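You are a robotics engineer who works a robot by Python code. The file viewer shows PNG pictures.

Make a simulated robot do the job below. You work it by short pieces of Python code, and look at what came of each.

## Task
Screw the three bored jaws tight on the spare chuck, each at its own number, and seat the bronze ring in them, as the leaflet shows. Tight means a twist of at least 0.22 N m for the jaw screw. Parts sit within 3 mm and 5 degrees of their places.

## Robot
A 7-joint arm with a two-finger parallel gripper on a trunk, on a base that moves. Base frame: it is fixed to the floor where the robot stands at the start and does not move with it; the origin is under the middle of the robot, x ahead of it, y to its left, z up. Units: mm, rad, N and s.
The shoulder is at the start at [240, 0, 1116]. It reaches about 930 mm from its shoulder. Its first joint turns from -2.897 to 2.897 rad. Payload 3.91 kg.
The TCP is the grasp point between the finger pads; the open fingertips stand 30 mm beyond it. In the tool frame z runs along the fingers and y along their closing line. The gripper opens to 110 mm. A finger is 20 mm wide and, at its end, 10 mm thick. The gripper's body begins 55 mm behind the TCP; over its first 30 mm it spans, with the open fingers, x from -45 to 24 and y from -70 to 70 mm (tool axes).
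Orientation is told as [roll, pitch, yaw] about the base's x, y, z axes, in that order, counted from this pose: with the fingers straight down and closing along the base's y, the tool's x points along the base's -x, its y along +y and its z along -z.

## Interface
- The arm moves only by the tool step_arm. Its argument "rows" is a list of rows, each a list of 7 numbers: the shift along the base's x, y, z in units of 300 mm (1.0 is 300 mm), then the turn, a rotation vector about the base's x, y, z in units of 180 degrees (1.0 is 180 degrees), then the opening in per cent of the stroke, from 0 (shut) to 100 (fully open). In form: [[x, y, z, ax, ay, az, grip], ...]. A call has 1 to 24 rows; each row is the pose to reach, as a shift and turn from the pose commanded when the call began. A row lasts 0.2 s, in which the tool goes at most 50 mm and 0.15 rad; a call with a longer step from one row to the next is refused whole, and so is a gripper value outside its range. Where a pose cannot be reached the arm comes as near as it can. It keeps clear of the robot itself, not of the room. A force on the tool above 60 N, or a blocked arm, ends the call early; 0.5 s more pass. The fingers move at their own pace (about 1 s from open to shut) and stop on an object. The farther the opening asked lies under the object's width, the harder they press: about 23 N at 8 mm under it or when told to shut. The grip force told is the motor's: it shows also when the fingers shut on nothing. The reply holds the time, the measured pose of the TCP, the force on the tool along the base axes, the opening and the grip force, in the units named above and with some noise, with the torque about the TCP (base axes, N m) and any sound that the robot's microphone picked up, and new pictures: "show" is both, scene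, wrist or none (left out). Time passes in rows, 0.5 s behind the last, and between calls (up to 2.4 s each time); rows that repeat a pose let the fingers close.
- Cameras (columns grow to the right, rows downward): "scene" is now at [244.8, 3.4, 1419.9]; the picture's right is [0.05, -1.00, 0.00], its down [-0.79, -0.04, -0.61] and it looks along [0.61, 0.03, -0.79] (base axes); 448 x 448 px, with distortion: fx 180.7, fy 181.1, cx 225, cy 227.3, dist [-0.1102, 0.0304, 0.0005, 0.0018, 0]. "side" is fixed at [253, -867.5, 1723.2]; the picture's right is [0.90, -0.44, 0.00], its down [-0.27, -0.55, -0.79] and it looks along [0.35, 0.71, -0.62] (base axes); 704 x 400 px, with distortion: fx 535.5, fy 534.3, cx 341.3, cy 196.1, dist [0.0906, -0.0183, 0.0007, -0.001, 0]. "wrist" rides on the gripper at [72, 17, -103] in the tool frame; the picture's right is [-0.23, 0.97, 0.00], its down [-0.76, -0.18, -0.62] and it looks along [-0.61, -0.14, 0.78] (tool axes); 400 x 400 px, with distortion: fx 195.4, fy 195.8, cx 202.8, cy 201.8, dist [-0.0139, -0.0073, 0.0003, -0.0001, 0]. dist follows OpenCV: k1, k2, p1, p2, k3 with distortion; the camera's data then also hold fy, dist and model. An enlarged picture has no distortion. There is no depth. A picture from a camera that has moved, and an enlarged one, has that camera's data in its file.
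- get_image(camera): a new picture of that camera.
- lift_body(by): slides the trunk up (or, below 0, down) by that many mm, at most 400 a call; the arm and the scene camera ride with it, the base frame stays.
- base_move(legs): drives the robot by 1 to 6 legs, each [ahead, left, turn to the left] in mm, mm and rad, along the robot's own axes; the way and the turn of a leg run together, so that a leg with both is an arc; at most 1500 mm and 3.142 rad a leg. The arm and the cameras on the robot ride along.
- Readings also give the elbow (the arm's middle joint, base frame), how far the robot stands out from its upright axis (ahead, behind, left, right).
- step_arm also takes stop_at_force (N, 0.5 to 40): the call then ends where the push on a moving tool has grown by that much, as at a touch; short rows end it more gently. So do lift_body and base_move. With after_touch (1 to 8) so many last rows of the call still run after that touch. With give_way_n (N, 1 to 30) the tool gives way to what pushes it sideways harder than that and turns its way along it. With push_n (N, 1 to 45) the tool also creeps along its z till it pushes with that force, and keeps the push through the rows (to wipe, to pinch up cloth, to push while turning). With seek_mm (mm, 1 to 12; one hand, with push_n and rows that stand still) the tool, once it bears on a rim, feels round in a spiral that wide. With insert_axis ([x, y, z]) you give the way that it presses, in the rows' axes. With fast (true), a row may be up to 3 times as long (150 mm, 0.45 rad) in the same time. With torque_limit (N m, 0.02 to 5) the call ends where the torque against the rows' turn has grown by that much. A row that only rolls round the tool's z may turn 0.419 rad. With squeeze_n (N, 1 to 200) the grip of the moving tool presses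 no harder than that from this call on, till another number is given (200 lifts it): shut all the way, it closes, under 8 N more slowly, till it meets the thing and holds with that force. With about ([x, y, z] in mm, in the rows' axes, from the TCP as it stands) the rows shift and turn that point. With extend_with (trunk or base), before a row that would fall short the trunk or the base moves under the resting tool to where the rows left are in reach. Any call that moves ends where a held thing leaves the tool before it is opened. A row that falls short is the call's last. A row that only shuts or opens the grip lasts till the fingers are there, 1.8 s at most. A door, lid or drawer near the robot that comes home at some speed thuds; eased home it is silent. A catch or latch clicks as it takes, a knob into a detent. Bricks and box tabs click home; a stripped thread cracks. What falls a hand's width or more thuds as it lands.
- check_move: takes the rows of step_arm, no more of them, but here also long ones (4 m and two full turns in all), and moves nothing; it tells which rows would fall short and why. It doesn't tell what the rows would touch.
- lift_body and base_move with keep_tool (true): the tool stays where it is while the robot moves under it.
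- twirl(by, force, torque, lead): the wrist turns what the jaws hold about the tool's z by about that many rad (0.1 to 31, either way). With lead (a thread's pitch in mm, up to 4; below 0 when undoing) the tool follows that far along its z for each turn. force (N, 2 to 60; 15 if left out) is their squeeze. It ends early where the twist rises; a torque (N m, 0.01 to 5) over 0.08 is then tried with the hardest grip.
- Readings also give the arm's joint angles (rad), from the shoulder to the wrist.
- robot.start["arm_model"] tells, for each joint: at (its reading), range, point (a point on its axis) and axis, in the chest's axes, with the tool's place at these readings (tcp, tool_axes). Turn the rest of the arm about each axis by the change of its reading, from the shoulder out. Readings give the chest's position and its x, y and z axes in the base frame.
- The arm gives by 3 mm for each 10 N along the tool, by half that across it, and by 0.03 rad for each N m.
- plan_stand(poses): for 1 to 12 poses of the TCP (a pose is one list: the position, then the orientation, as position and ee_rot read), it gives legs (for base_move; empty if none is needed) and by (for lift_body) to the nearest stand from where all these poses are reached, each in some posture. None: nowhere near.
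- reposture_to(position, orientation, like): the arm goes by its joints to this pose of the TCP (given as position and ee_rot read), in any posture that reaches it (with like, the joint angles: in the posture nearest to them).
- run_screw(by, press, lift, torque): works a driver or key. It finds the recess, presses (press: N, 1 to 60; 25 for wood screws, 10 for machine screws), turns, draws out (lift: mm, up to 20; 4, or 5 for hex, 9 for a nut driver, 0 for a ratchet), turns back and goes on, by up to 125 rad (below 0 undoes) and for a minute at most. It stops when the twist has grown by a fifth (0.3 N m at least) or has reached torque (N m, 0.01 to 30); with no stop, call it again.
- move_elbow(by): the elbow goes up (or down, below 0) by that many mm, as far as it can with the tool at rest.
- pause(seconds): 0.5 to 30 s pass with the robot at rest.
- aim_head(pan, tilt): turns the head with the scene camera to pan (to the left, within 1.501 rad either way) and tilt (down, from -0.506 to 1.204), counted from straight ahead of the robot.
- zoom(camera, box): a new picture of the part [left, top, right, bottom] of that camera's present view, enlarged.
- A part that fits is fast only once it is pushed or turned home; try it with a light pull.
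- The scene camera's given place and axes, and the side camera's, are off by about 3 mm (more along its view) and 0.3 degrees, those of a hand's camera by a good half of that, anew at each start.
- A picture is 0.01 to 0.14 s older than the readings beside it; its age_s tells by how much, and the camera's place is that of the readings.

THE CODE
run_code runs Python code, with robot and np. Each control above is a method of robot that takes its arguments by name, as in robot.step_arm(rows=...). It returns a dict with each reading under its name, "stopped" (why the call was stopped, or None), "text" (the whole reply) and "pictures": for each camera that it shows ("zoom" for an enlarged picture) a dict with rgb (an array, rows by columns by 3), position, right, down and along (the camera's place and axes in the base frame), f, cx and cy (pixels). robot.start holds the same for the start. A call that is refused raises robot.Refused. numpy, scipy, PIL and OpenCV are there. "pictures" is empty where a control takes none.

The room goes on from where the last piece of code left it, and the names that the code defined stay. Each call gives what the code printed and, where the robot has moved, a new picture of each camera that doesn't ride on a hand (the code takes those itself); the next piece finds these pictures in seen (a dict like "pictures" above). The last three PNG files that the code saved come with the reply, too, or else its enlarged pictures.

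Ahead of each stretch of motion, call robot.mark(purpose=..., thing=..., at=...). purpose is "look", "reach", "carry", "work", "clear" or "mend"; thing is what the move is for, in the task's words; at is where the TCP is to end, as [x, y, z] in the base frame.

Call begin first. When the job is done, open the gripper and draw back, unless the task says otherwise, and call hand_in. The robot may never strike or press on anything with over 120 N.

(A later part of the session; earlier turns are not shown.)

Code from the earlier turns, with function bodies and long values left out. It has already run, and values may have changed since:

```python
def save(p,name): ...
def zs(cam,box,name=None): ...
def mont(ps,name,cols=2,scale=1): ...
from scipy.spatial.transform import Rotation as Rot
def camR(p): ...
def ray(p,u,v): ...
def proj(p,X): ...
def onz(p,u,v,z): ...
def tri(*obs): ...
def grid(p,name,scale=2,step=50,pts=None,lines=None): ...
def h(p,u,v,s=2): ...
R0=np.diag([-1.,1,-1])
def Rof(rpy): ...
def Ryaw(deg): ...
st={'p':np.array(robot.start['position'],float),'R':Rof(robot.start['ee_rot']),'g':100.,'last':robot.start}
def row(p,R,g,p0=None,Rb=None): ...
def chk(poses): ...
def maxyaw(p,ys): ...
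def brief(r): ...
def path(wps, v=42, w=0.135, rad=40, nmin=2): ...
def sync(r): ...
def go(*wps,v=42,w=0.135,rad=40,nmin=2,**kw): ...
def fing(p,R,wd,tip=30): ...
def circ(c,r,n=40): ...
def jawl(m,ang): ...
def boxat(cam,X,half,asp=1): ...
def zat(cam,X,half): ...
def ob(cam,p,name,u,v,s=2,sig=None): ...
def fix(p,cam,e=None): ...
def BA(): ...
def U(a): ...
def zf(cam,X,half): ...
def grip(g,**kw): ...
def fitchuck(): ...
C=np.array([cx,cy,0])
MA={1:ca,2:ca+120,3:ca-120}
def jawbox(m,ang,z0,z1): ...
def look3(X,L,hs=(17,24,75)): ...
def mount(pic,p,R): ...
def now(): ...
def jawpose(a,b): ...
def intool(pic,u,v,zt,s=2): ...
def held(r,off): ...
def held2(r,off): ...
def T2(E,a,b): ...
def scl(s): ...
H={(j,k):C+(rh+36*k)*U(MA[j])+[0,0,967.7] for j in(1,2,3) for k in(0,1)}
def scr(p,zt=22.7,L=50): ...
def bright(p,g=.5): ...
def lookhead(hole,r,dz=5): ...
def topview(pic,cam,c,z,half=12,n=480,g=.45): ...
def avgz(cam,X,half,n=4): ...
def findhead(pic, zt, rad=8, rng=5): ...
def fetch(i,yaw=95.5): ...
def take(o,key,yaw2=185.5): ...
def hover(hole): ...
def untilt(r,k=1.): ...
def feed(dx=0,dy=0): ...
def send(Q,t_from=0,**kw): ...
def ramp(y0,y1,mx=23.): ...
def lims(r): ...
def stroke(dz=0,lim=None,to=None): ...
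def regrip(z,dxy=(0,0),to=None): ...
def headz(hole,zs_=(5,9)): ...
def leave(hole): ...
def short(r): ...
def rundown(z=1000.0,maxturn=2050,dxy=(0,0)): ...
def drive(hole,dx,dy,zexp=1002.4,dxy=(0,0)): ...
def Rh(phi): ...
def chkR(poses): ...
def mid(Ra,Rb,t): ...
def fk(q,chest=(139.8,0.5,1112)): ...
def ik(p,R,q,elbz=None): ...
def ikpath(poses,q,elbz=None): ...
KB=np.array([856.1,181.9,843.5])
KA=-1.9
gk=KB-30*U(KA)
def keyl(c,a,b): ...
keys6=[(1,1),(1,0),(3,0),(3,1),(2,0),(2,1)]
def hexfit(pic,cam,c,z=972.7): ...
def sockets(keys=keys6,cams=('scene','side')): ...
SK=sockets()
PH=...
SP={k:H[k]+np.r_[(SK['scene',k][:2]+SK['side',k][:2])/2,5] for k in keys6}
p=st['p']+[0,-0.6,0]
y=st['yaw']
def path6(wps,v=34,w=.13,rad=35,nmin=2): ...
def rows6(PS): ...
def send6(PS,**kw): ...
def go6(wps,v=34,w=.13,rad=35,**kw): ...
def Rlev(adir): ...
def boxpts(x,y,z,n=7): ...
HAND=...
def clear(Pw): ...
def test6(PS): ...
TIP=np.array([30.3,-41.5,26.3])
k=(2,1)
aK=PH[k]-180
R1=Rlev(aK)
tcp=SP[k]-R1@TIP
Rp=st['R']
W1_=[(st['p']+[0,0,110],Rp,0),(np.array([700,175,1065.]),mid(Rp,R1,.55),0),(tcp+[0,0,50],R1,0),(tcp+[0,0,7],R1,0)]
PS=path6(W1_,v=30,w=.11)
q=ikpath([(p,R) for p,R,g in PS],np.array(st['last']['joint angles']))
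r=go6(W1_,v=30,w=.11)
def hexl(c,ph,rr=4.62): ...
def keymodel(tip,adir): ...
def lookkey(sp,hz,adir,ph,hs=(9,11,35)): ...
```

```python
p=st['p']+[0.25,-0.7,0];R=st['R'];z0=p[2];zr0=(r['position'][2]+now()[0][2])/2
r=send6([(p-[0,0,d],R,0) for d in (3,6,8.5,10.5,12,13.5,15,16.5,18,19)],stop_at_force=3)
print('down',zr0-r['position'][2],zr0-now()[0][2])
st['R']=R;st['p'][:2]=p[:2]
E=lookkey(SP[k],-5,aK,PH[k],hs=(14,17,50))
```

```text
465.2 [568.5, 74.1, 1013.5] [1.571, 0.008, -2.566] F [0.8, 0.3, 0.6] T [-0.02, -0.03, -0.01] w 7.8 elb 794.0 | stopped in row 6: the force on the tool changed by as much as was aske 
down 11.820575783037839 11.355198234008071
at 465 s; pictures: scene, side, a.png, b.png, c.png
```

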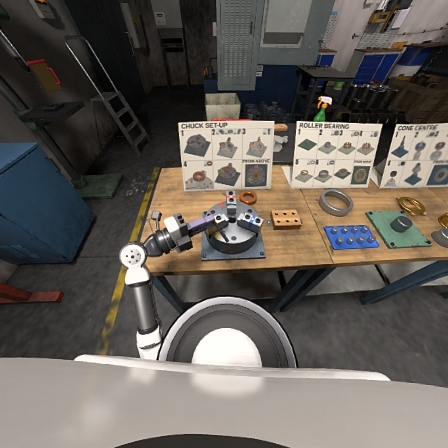

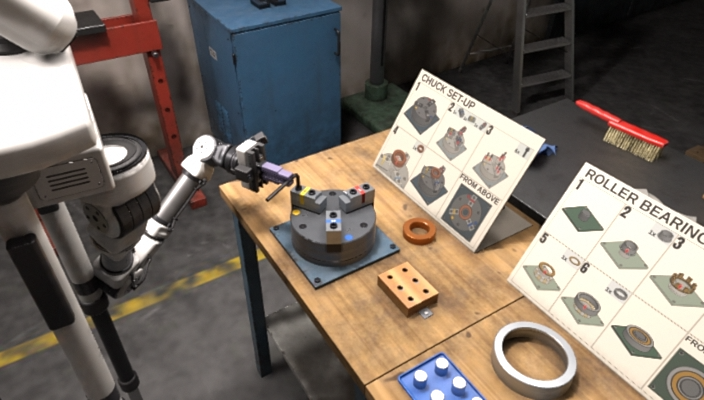

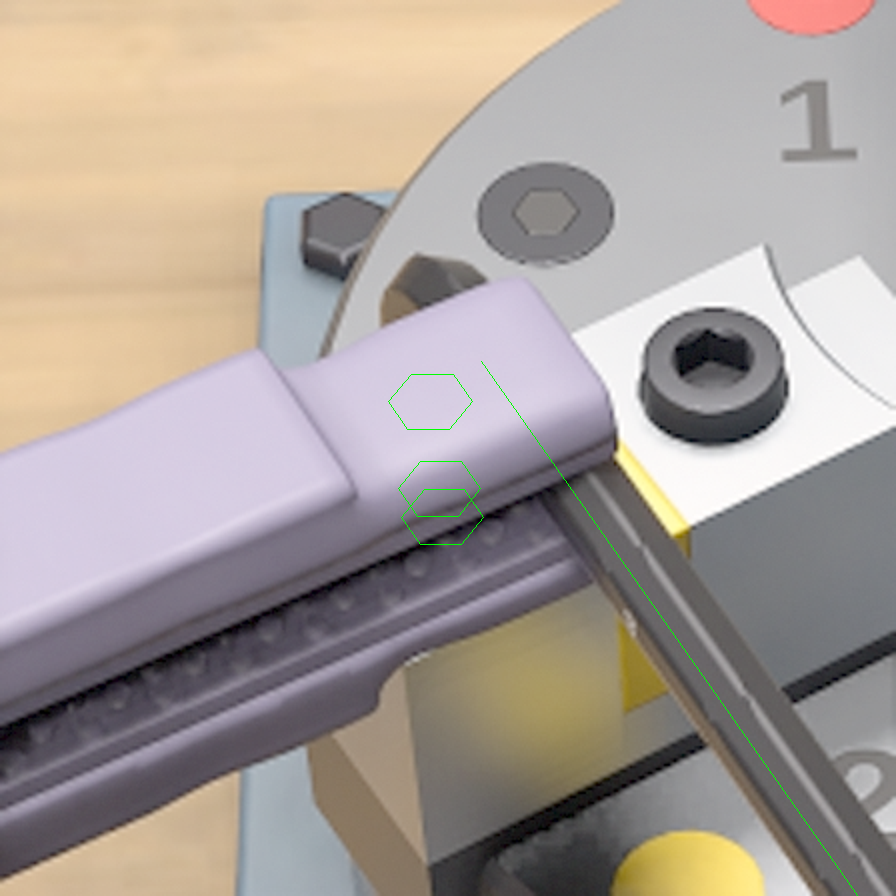

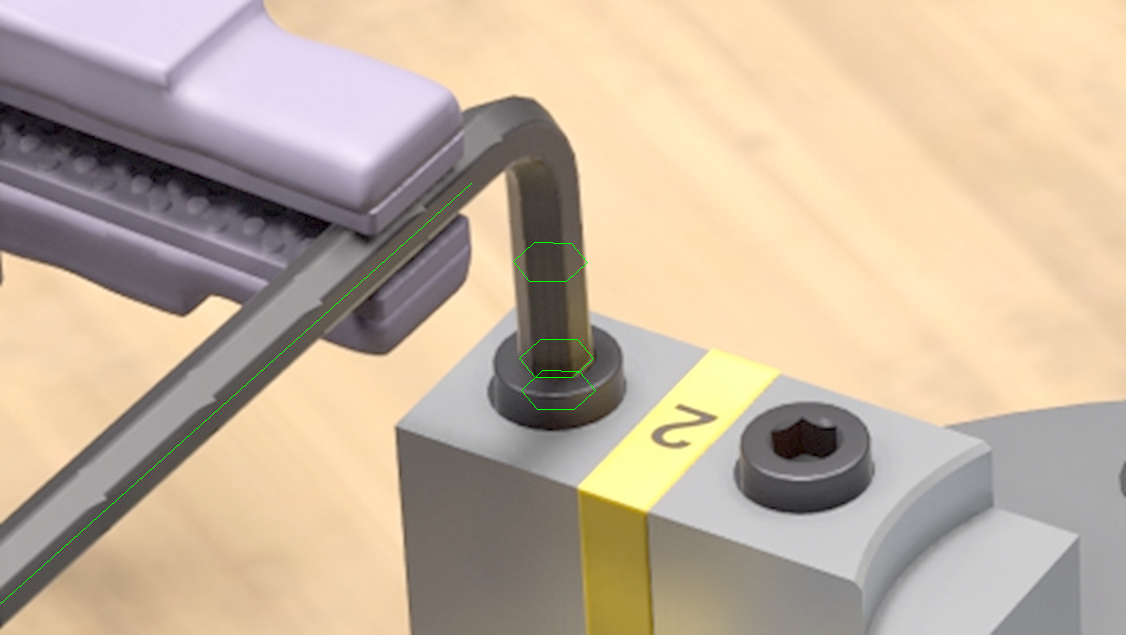

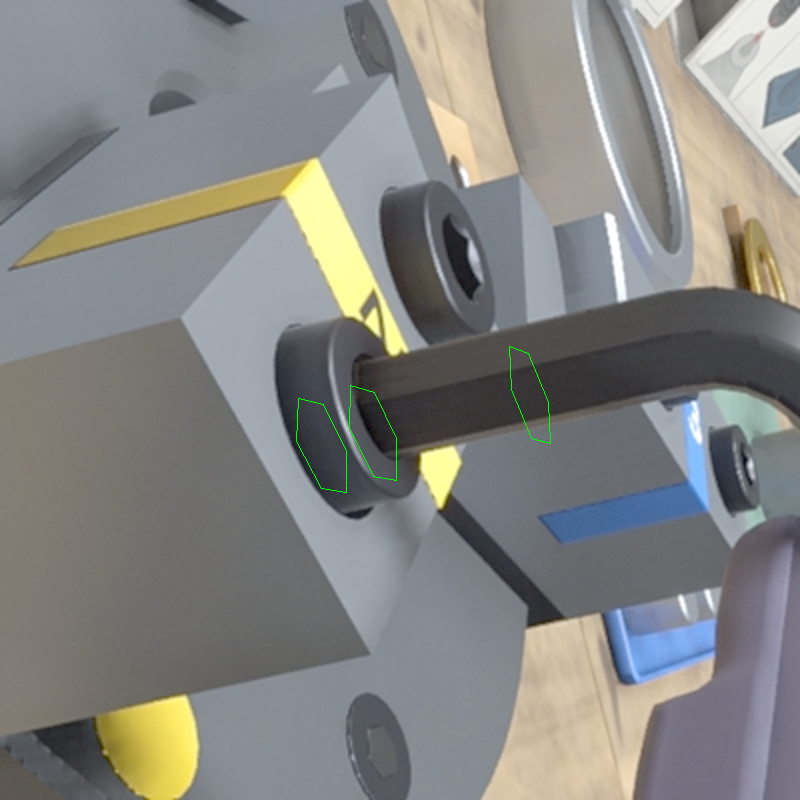

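```python
def about(p,R,c,deg,dz=0):
    Rz=Rot.from_euler('z',deg,degrees=True).as_matrix();c=np.array([c[0],c[1],0.])
    return c+Rz@(p-c)+[0,0,dz],Rz@R
st['p'][2]=1013.7
p=st['p'].copy();R=st['R'];c=p+R@TIP
robot.mark(purpose='work',thing='hex key',at=list(p-[0,0,4]))
r=send6([about(p,R,c,a,-d)+(0,) for a,d in((1.5,1),(0,1.8),(-1.5,2.5),(0,3.3),(0,4.2),(0,5),(0,5))],stop_at_force=8)
print(now())
E=lookkey(SP[k],-5,aK,PH[k],hs=(14,17,50))
```

```text
466.7 [569.2, 77.1, 1008.4] [1.57, 0.003, -2.573] F [0.0, 0.5, -0.1] T [0.0, 0.0, 0.05] w 7.8 elb 791.3 |  
(array([ 569.47,   78.07, 1008.63]), array([ 1.57,  0.  , -2.57]))
at 467 s; pictures: scene, side, a.png, b.png, c.png
```

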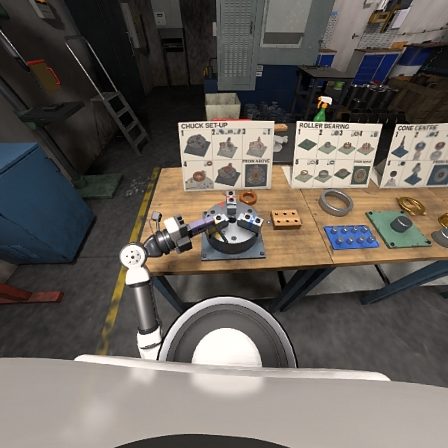

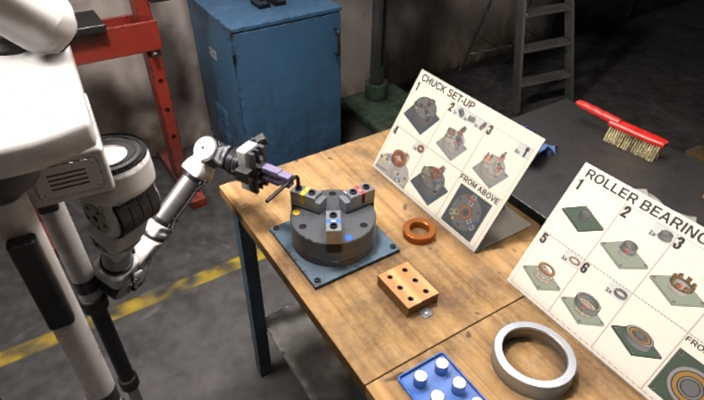

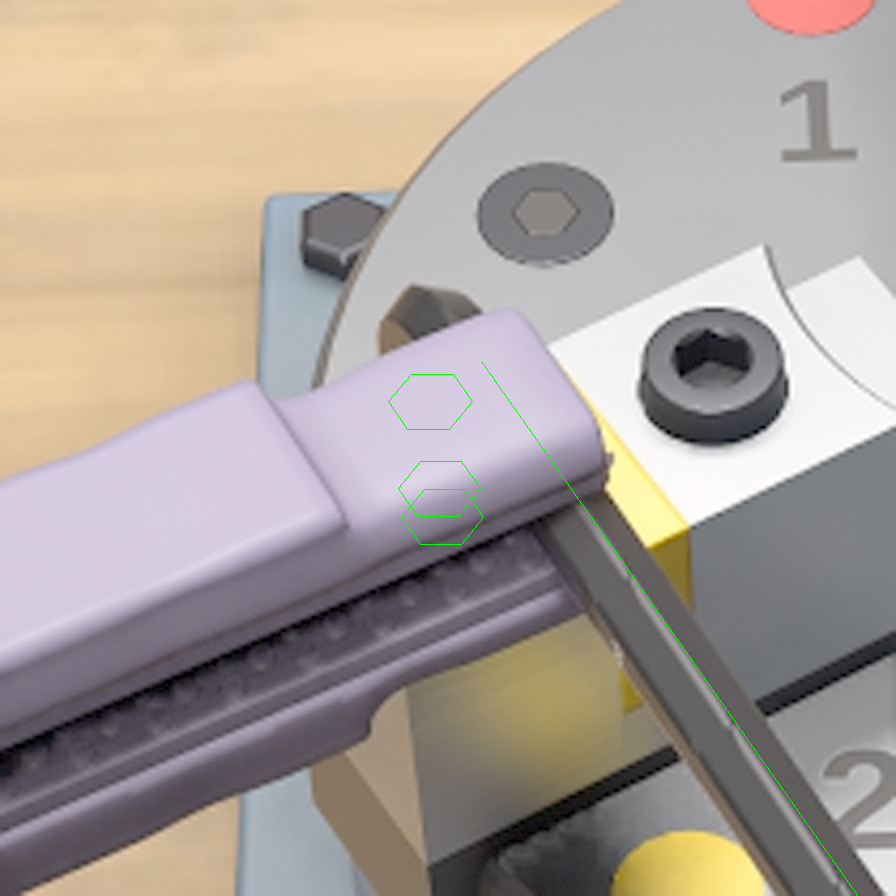

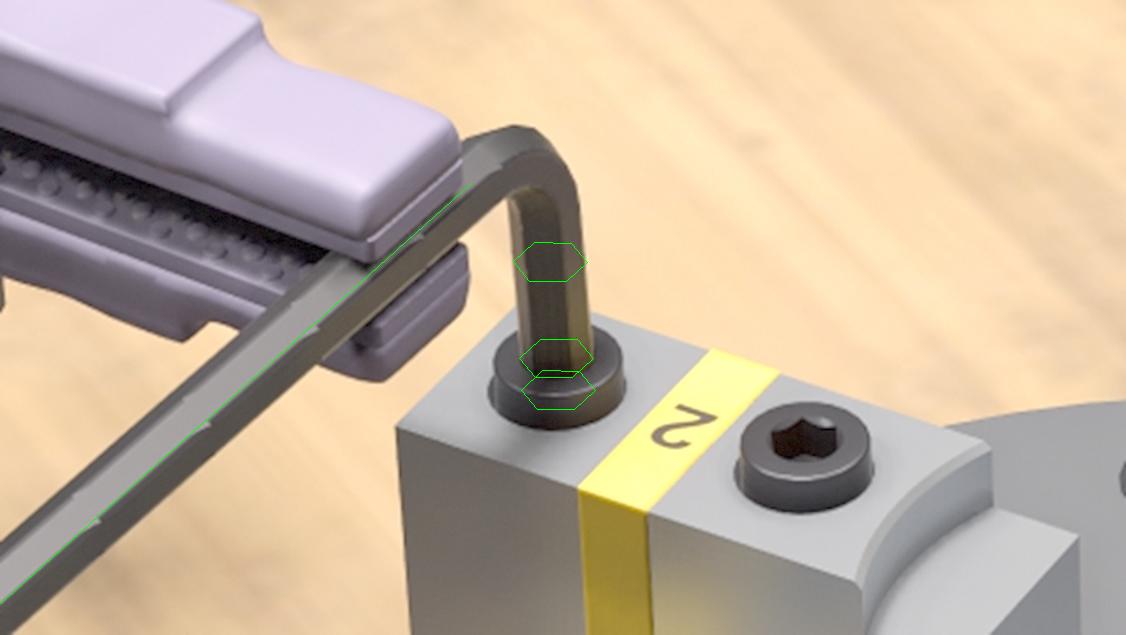

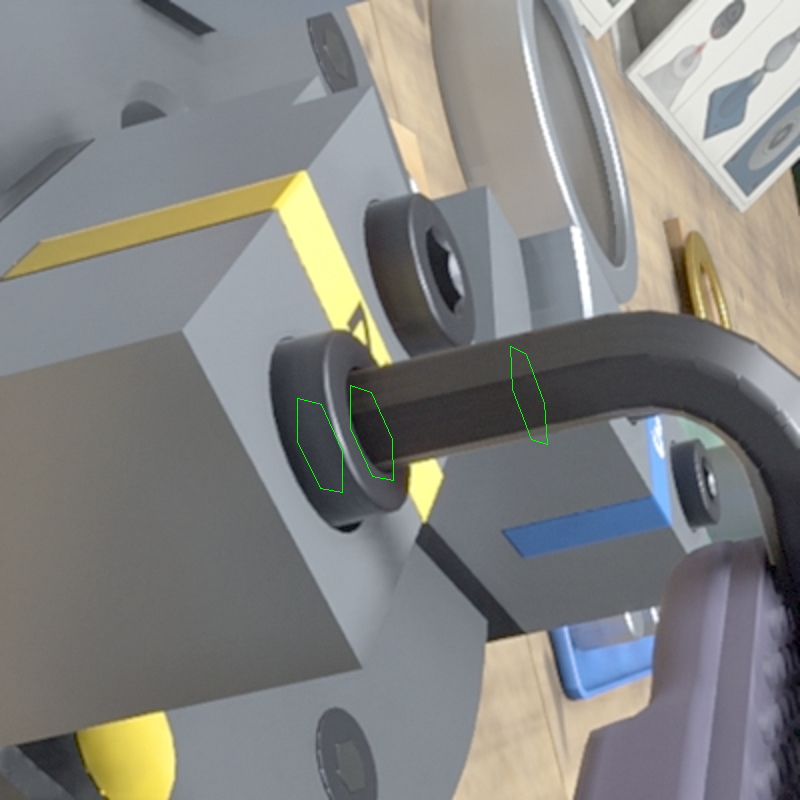

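```python
robot.mark(purpose='clear',thing='hex key',at=list(st['p']))
r=send6([(st['p'],st['R'],17)])
E=lookkey(SP[k],-5,aK,PH[k],hs=(20,26,70))
```

```text
467.5 [569.2, 74.4, 1008.4] [1.57, 0.003, -2.565] F [0.4, 0.1, -0.5] T [0.01, 0.01, 0.0] w 18.6 elb 791.2 |
at 468 s; pictures: scene, side, a.png, b.png, c.png
```

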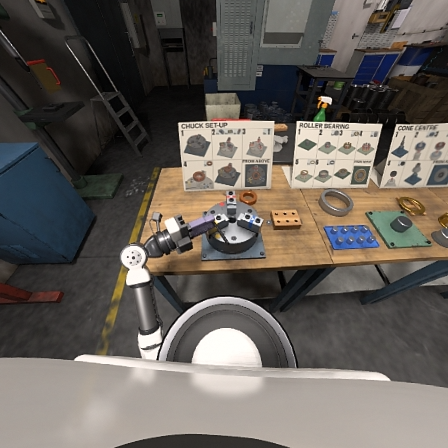

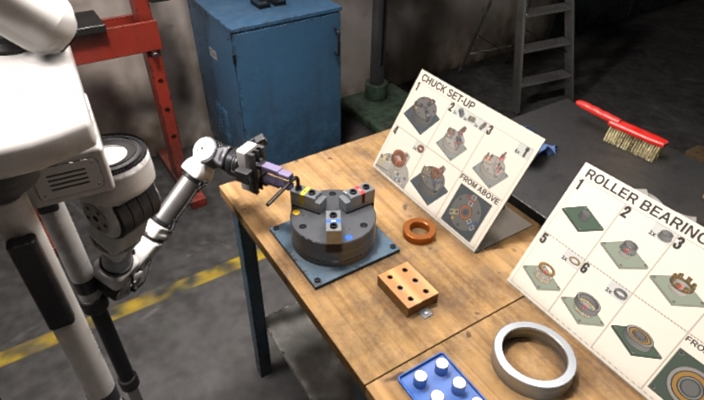

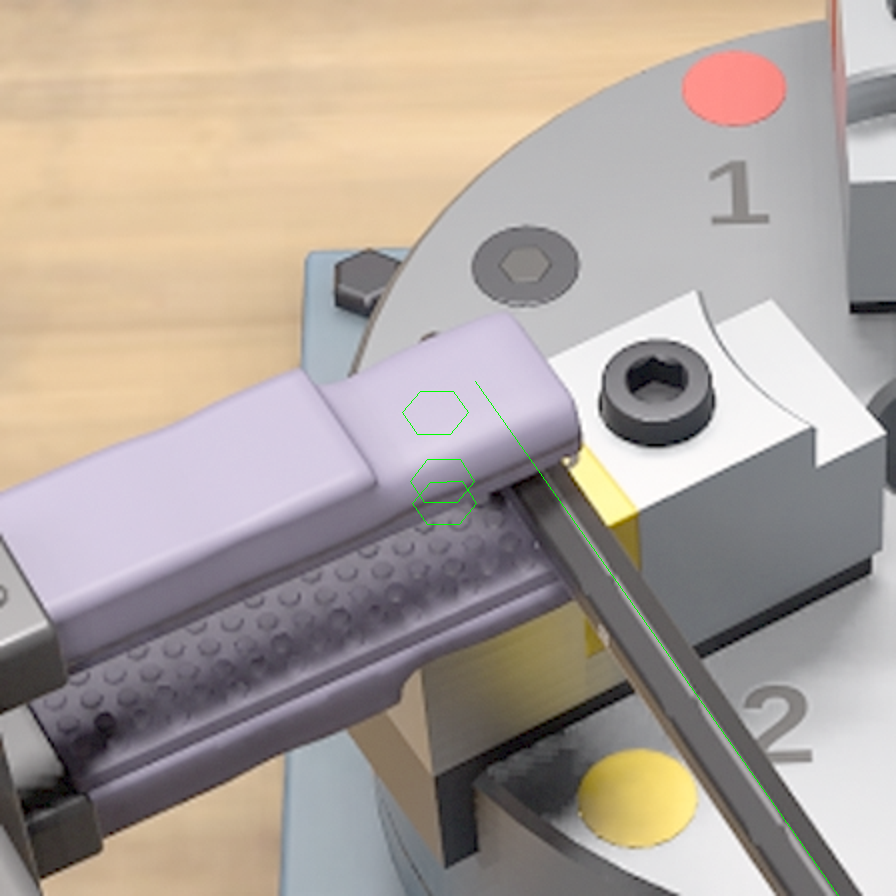

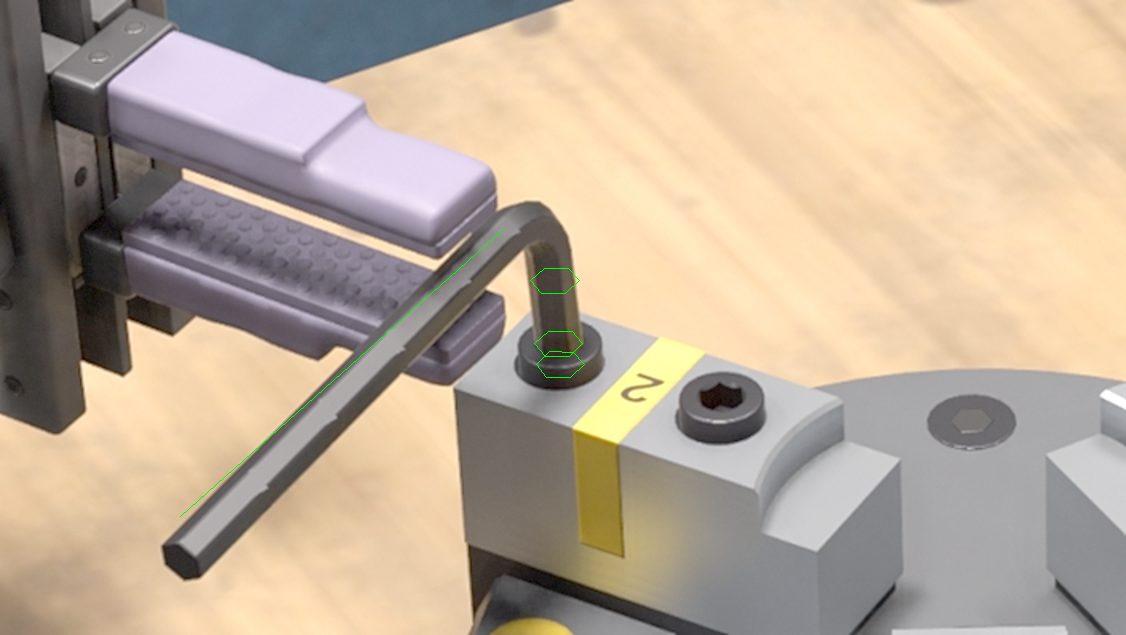

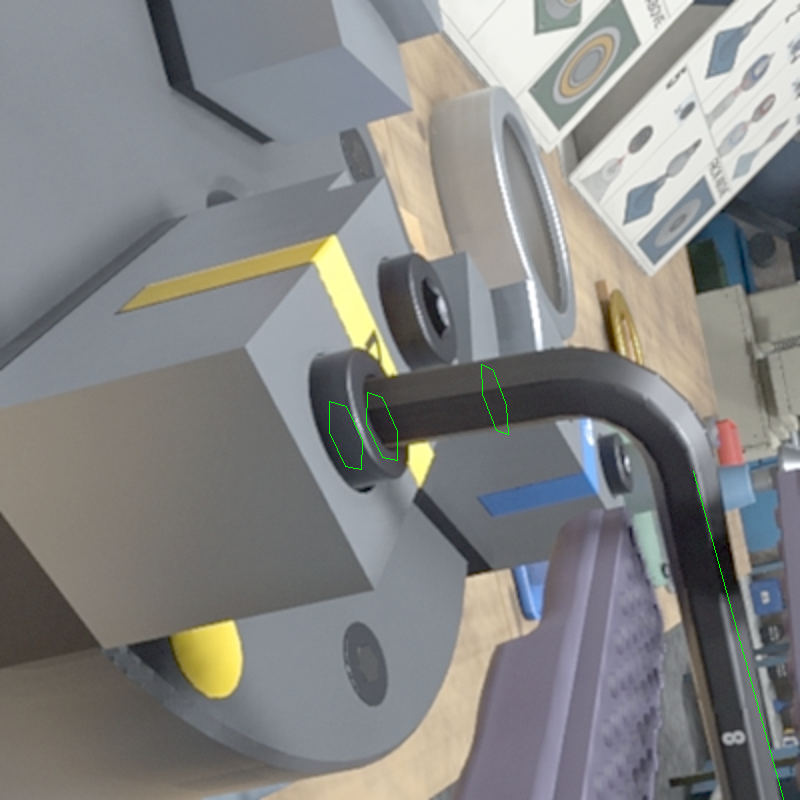

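```python
X=SP[k]+60*U(aK)+[0,0,32]
G0=zat('scene',X,30);G1=zat('side',X,26)
grid(bright(G0,.6),'a.png',2);grid(bright(G1,.6),'b.png',2)
G2=zat('wrist',SP[k]+30*U(aK)+[0,0,33],45);grid(bright(G2,.6),'c.png',2)
```

```text
at 468 s; pictures: a.png, b.png, c.png
```

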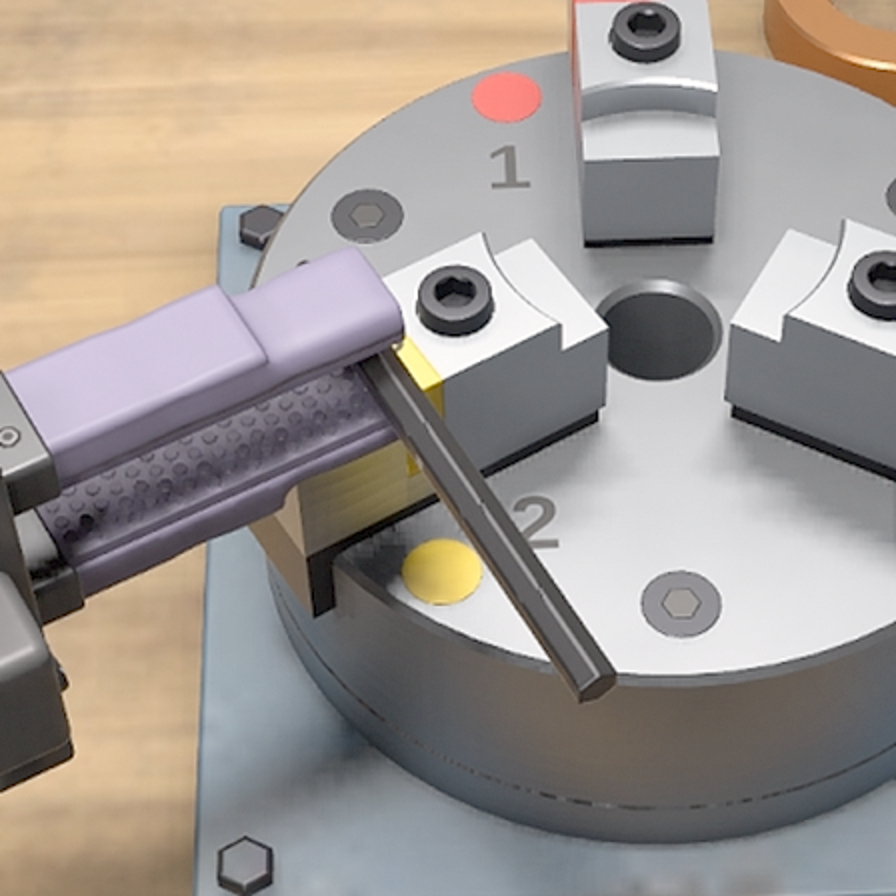

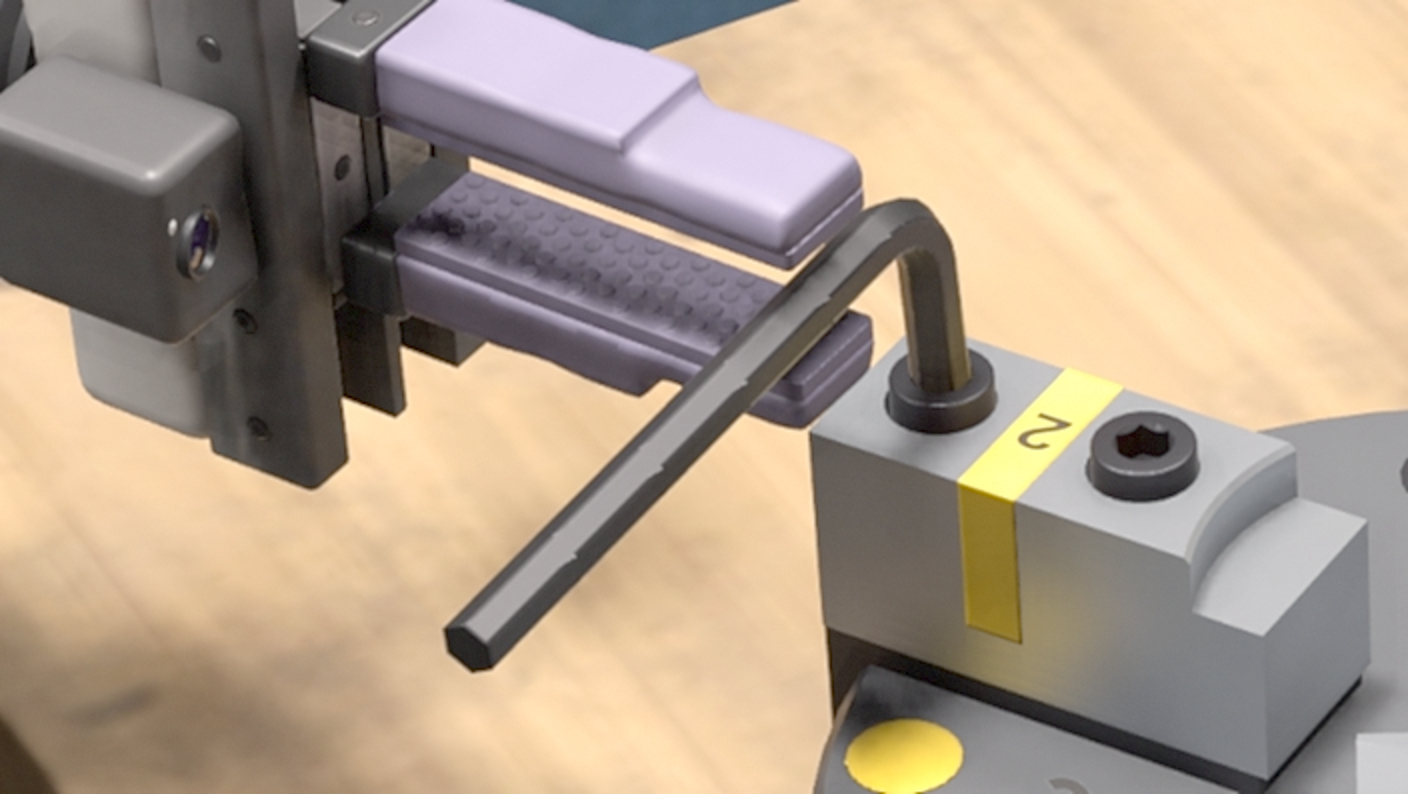

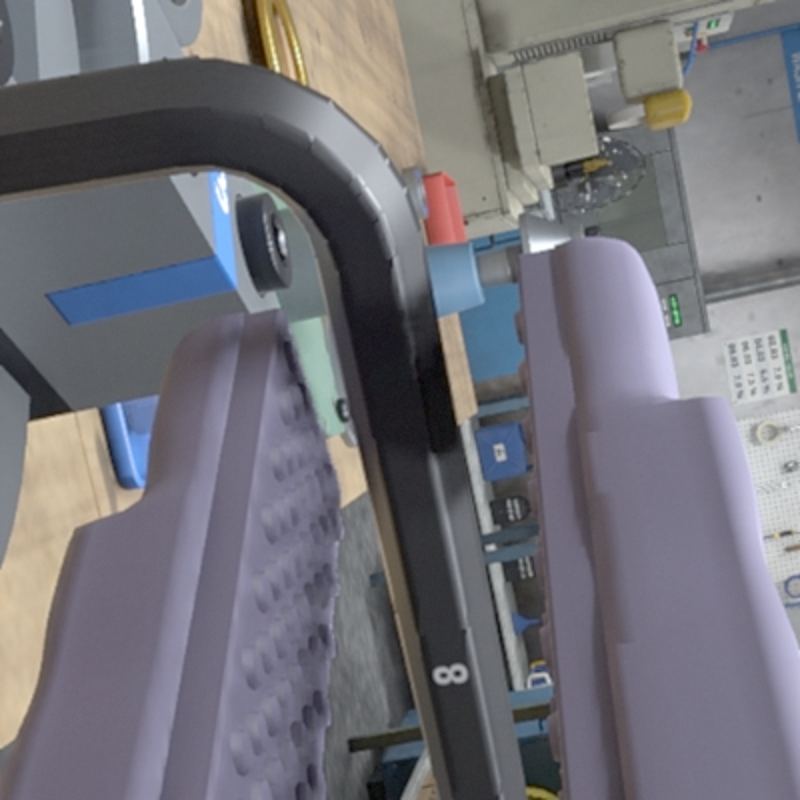

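```python
Fe,e=tri(h(fix(G0,'scene'),597,687),h(fix(G1,'side'),469,648));print(Fe,e)
d=Fe-SP[k];aK2=np.degrees(np.arctan2(d[1],d[0]));rr=np.hypot(d[0],d[1]);print(aK2,rr,d[2])
# droop t and depth dep from the far end: rr=115.2cos t+(41.5-dep)sin t ; dz=(41.5-dep)cos t-115.2 sin t
for t in np.radians([2,3,4,5]):
    L_=(d[2]+115.2*np.sin(t))/np.cos(t);print(np.degrees(t),'depth',41.5-L_,'rr',115.2*np.cos(t)+L_*np.sin(t))
def keyframe(sp,adir,t,dep):
    a=U(adir)*np.cos(t)-np.array([0,0,np.sin(t)]);b=-np.array([0,0,np.cos(t)])-U(adir)*np.sin(t)
    return sp-(41.5-dep)*b,a,b
def keywire(c,a,b):
    n=np.cross(b,a);L=[]
    for s in(-4.6,0,4.6):
        arc=[c+14*a+14*b-(14+s)*(a*np.cos(u)+b*np.sin(u)) for u in np.linspace(0,np.pi/2,8)]
        L.append([c+41.5*b-s*a]+arc+[c+115.2*a-s*b])
    return L
c_,a_,b_=keyframe(SP[k],aK2,np.radians(3),5.8)
grid(bright(fix(G1,'side'),.6),'a.png',2,lines=keywire(c_,a_,b_))
```

```text
[ 510.21    5.64 1000.72] 0.1963269223950642
-146.82621591277695 117.0413274510072 28.019495198720847
2.0 depth 9.440553032275574 rr 116.24868183633394
3.0000000000000004 depth 7.40467618577307 rr 116.82653377895728
4.0 depth 5.356515313825582 rr 117.44062063046407
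5.0 depth 3.294780843386988 rr 118.09143347260076
at 468 s; pictures: a.png
```

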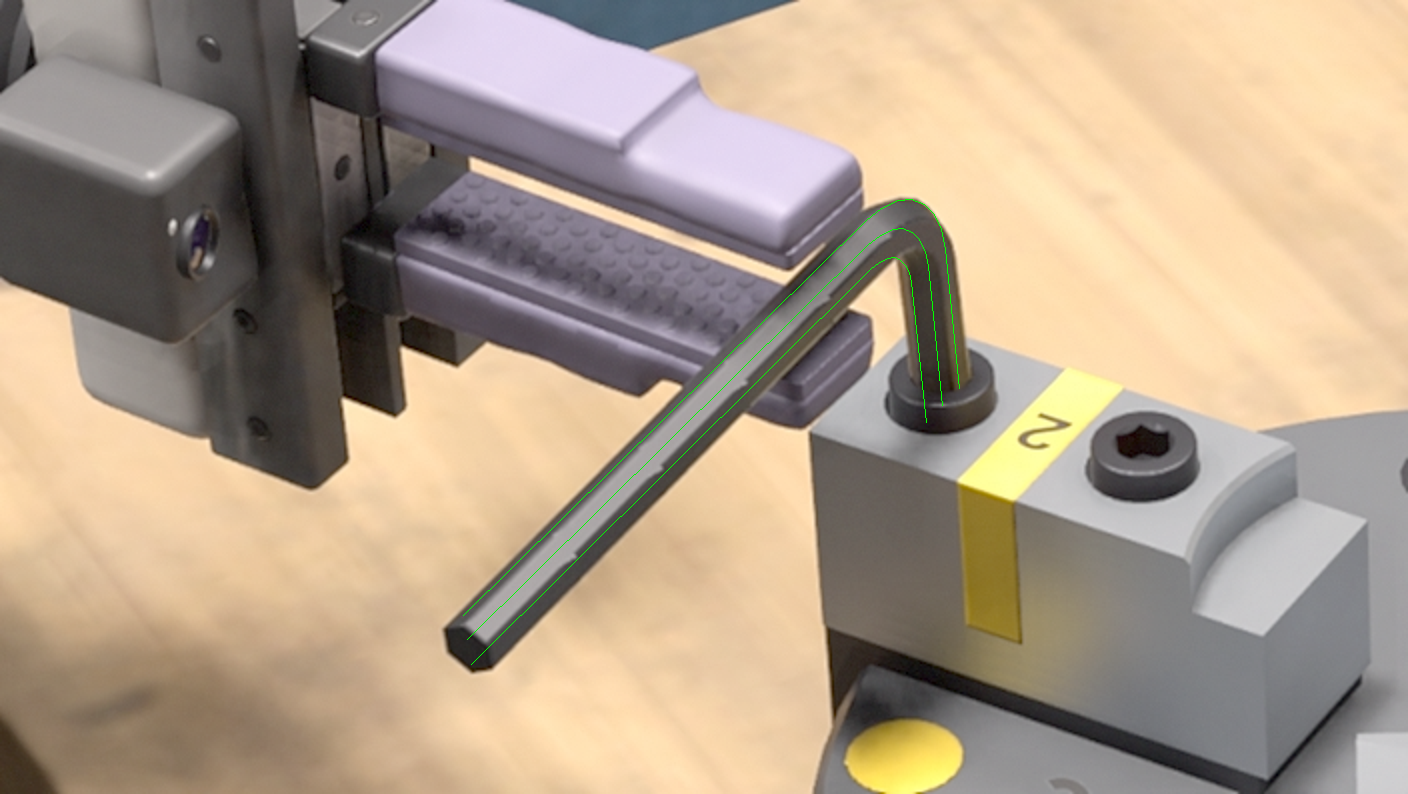

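```python
c_,a_,b_=keyframe(SP[k],aK2,np.radians(3.7),6.0)
Rv=np.c_[-a_,np.cross(b_,-a_),b_];Rl=st['R']
st['p']=np.array([tcp[0]+.4,tcp[1]+.1,1008.5])
piv=c_+30*a_
def onarc(t,back):
    R=mid(Rl,Rv,t);return (piv-R[:,2]*(26.3+back),R,30)
TIPV=np.array([9,0,49.5]);tv=c_+41.5*b_-Rv@TIPV
W2_=[onarc(.1,10),onarc(.3,16),onarc(.5,16),onarc(.7,16),(onarc(.9,14)[0]-8*a_,mid(Rl,Rv,.9),30),(tv-18*b_,Rv,26),(tv,Rv,24)]
PS=path6(W2_,v=12,w=.095,rad=10);test6(PS);print(tv,Rot.from_matrix(Rv@R0.T).as_euler('xyz'))
```

```text
clear [chuck,bench,j1,j2,j3,leaflet] [ 78.  94. 104.  73.  99. 307.] 20
every row is in reach
[ 598.3    63.24 1015.53] [ 0.    0.06 -2.56]
at 468 s; pictures: scene, side
```

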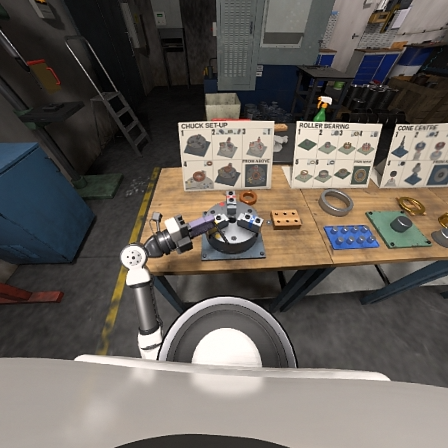

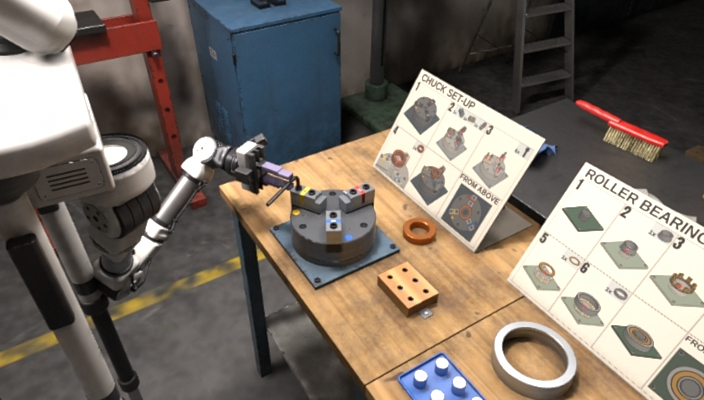

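```python
robot.mark(purpose='reach',thing='hex key',at=list(tv))
r=send6(PS);print(r['joint angles'],r['elbow']);print(now())
L=keywire(c_,a_,b_)+fing(tv,Rv,r['gripper_width'])
E=look3(c_+12*b_+10*a_,L,hs=(16,18,60))
```

```text
472.1 [598.0, 62.5, 1015.5] [-0.001, 0.065, -2.567] F [-0.9, -0.3, 0.5] T [0.0, 0.02, -0.03] w 26.8 elb 1167.4 |  
[-1.316, 1.714, 1.295, 2.269, 1.349, 1.688, -1.555] [361.1, 334.9, 1167.4]
(array([ 598.74,   63.63, 1016.09]), array([-0.  ,  0.07, -2.57]))
at 472 s; pictures: scene, side, a.png, b.png, c.png
```

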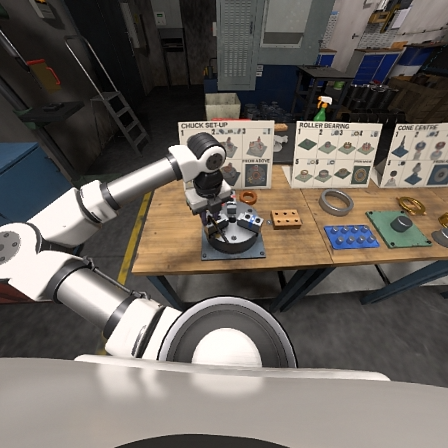

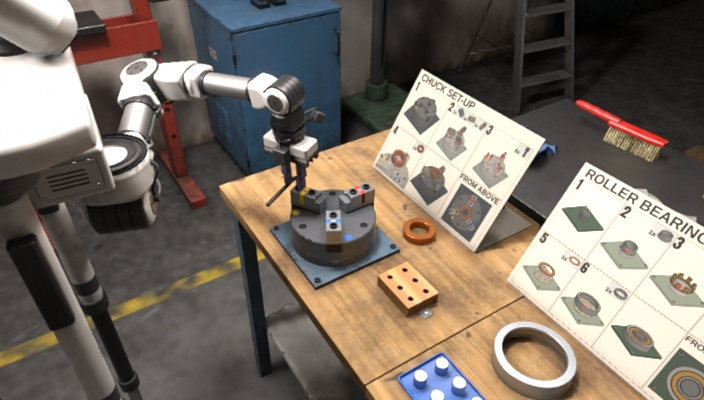

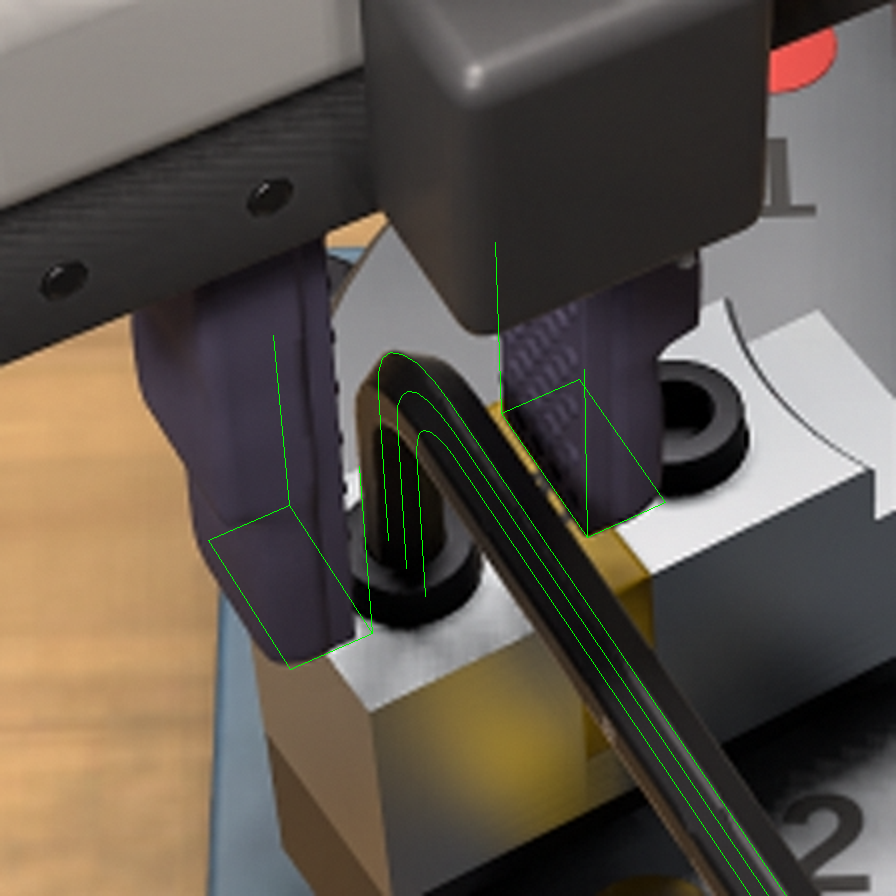

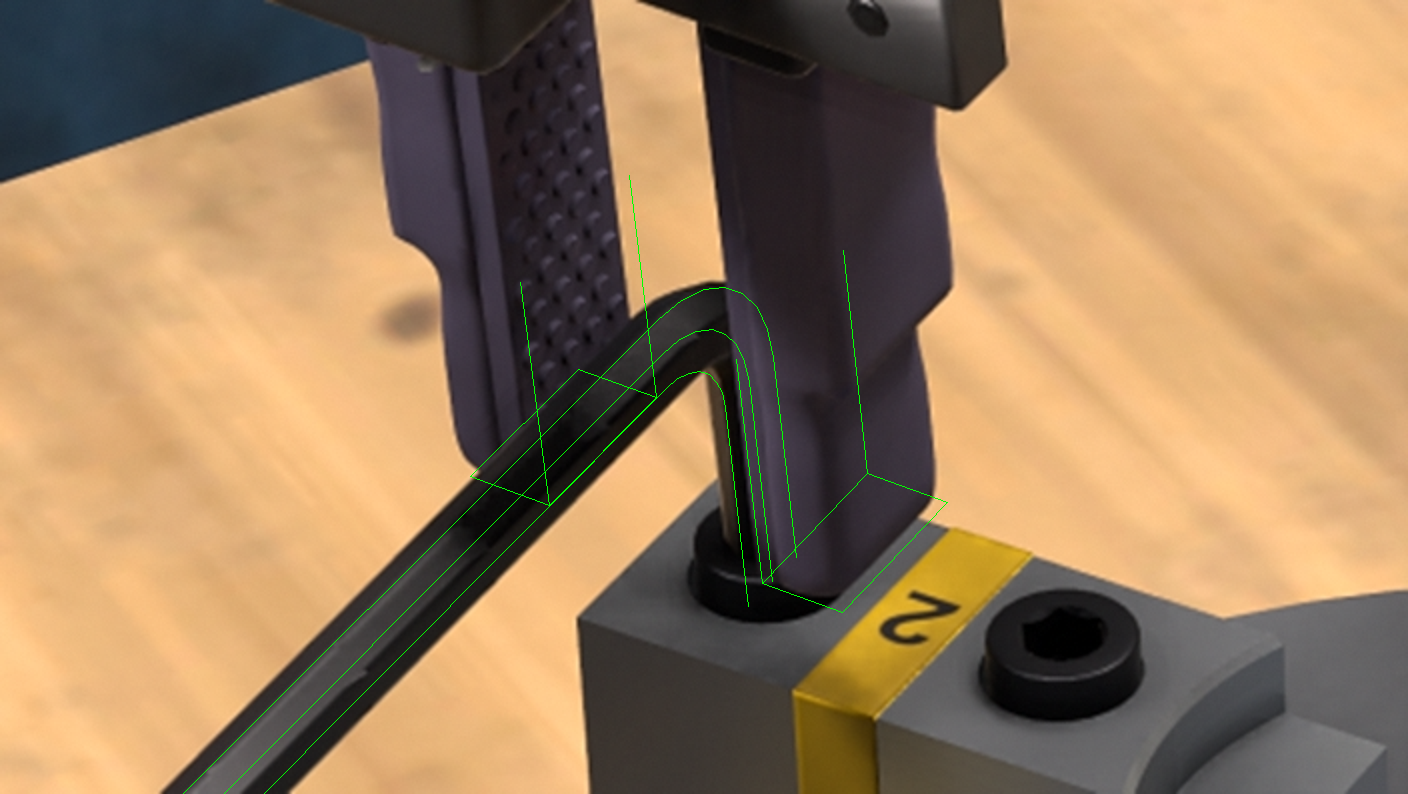

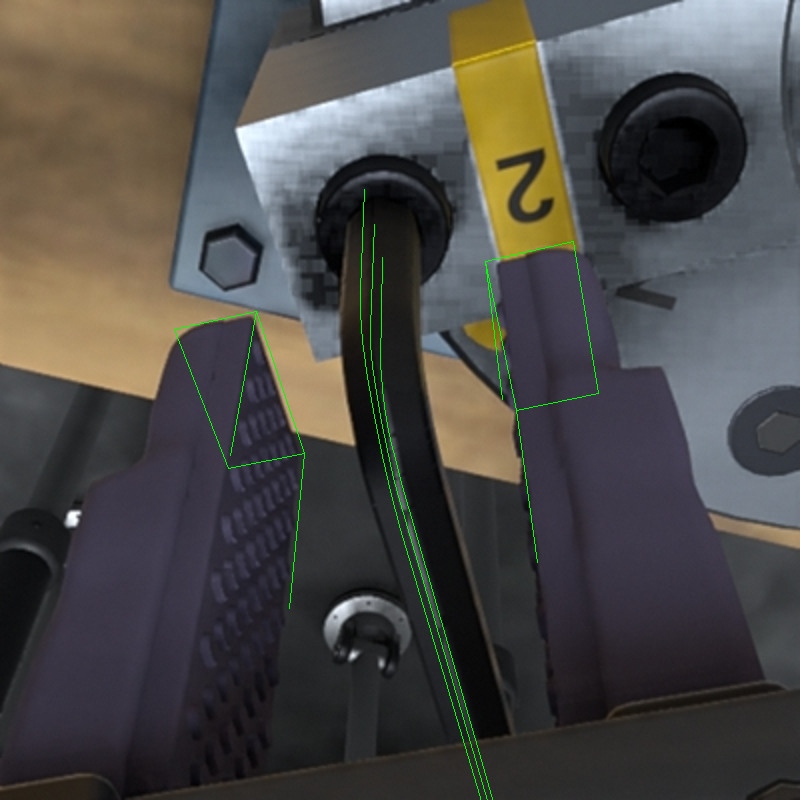

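```python
p=st['p']+0.8*U(-58)
r=send6([(p,Rv,18),(p,Rv,0),(p,Rv,0),(p,Rv,0)])
st['p']=tv.copy()
def Rup(adir): return Ryaw(adir)      # tool x opposite the key's long arm
def keypose(sp,adir,dep):
    R=Rup(adir);return sp-[0,0,dep]-R@TIPV,R
def twist(r,sp):
    arm=st['p']-sp;F=np.array(r.get('mean force',r['force']));return round(r['wrist_torque'][2]+(arm[0]*F[1]-arm[1]*F[0])/1000,3)
robot.mark(purpose='work',thing='jaw screw',at=list(keypose(SP[k],aK2-30,5.8)[0]))
pu,Ru=keypose(SP[k],aK2,5.8)
PS=[((st['p']+pu)/2,mid(Rv,Ru,.5),0),(pu,Ru,0)]+[keypose(SP[k],aK2-a,5.8)+(0,) for a in np.arange(3,61,3)]
r=send6(PS,torque_limit=0.35)
print('turned',(aK2-np.degrees(r['ee_rot'][2])+180)%360-180,'twist',twist(r,SP[k]))
E=[zat('scene',SP[k]+[0,0,15],16),zat('side',SP[k]+[0,0,15],18),zat('wrist',SP[k]+[0,0,15],55)]
for p_,n_ in zip(E,'abc'): grid(bright(p_,.6),n_+'.png',1.4)
```

```text
473.5 [598.6, 62.6, 1015.0] [0.0, 0.07, -2.567] F [1.9, 0.6, 0.7] T [-0.01, -0.04, 0.0] w 7.7 elb 1168.0 |  
478.3 [603.1, 65.7, 1016.5] [-0.002, 0.009, 2.683] F [11.7, -20.3, 3.2] T [0.04, -0.06, 0.53] w 21.0 elb 1169.0 |  
turned 59.449207653623205 twist 0.646
at 478 s; pictures: scene, side, a.png, b.png, c.png
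```

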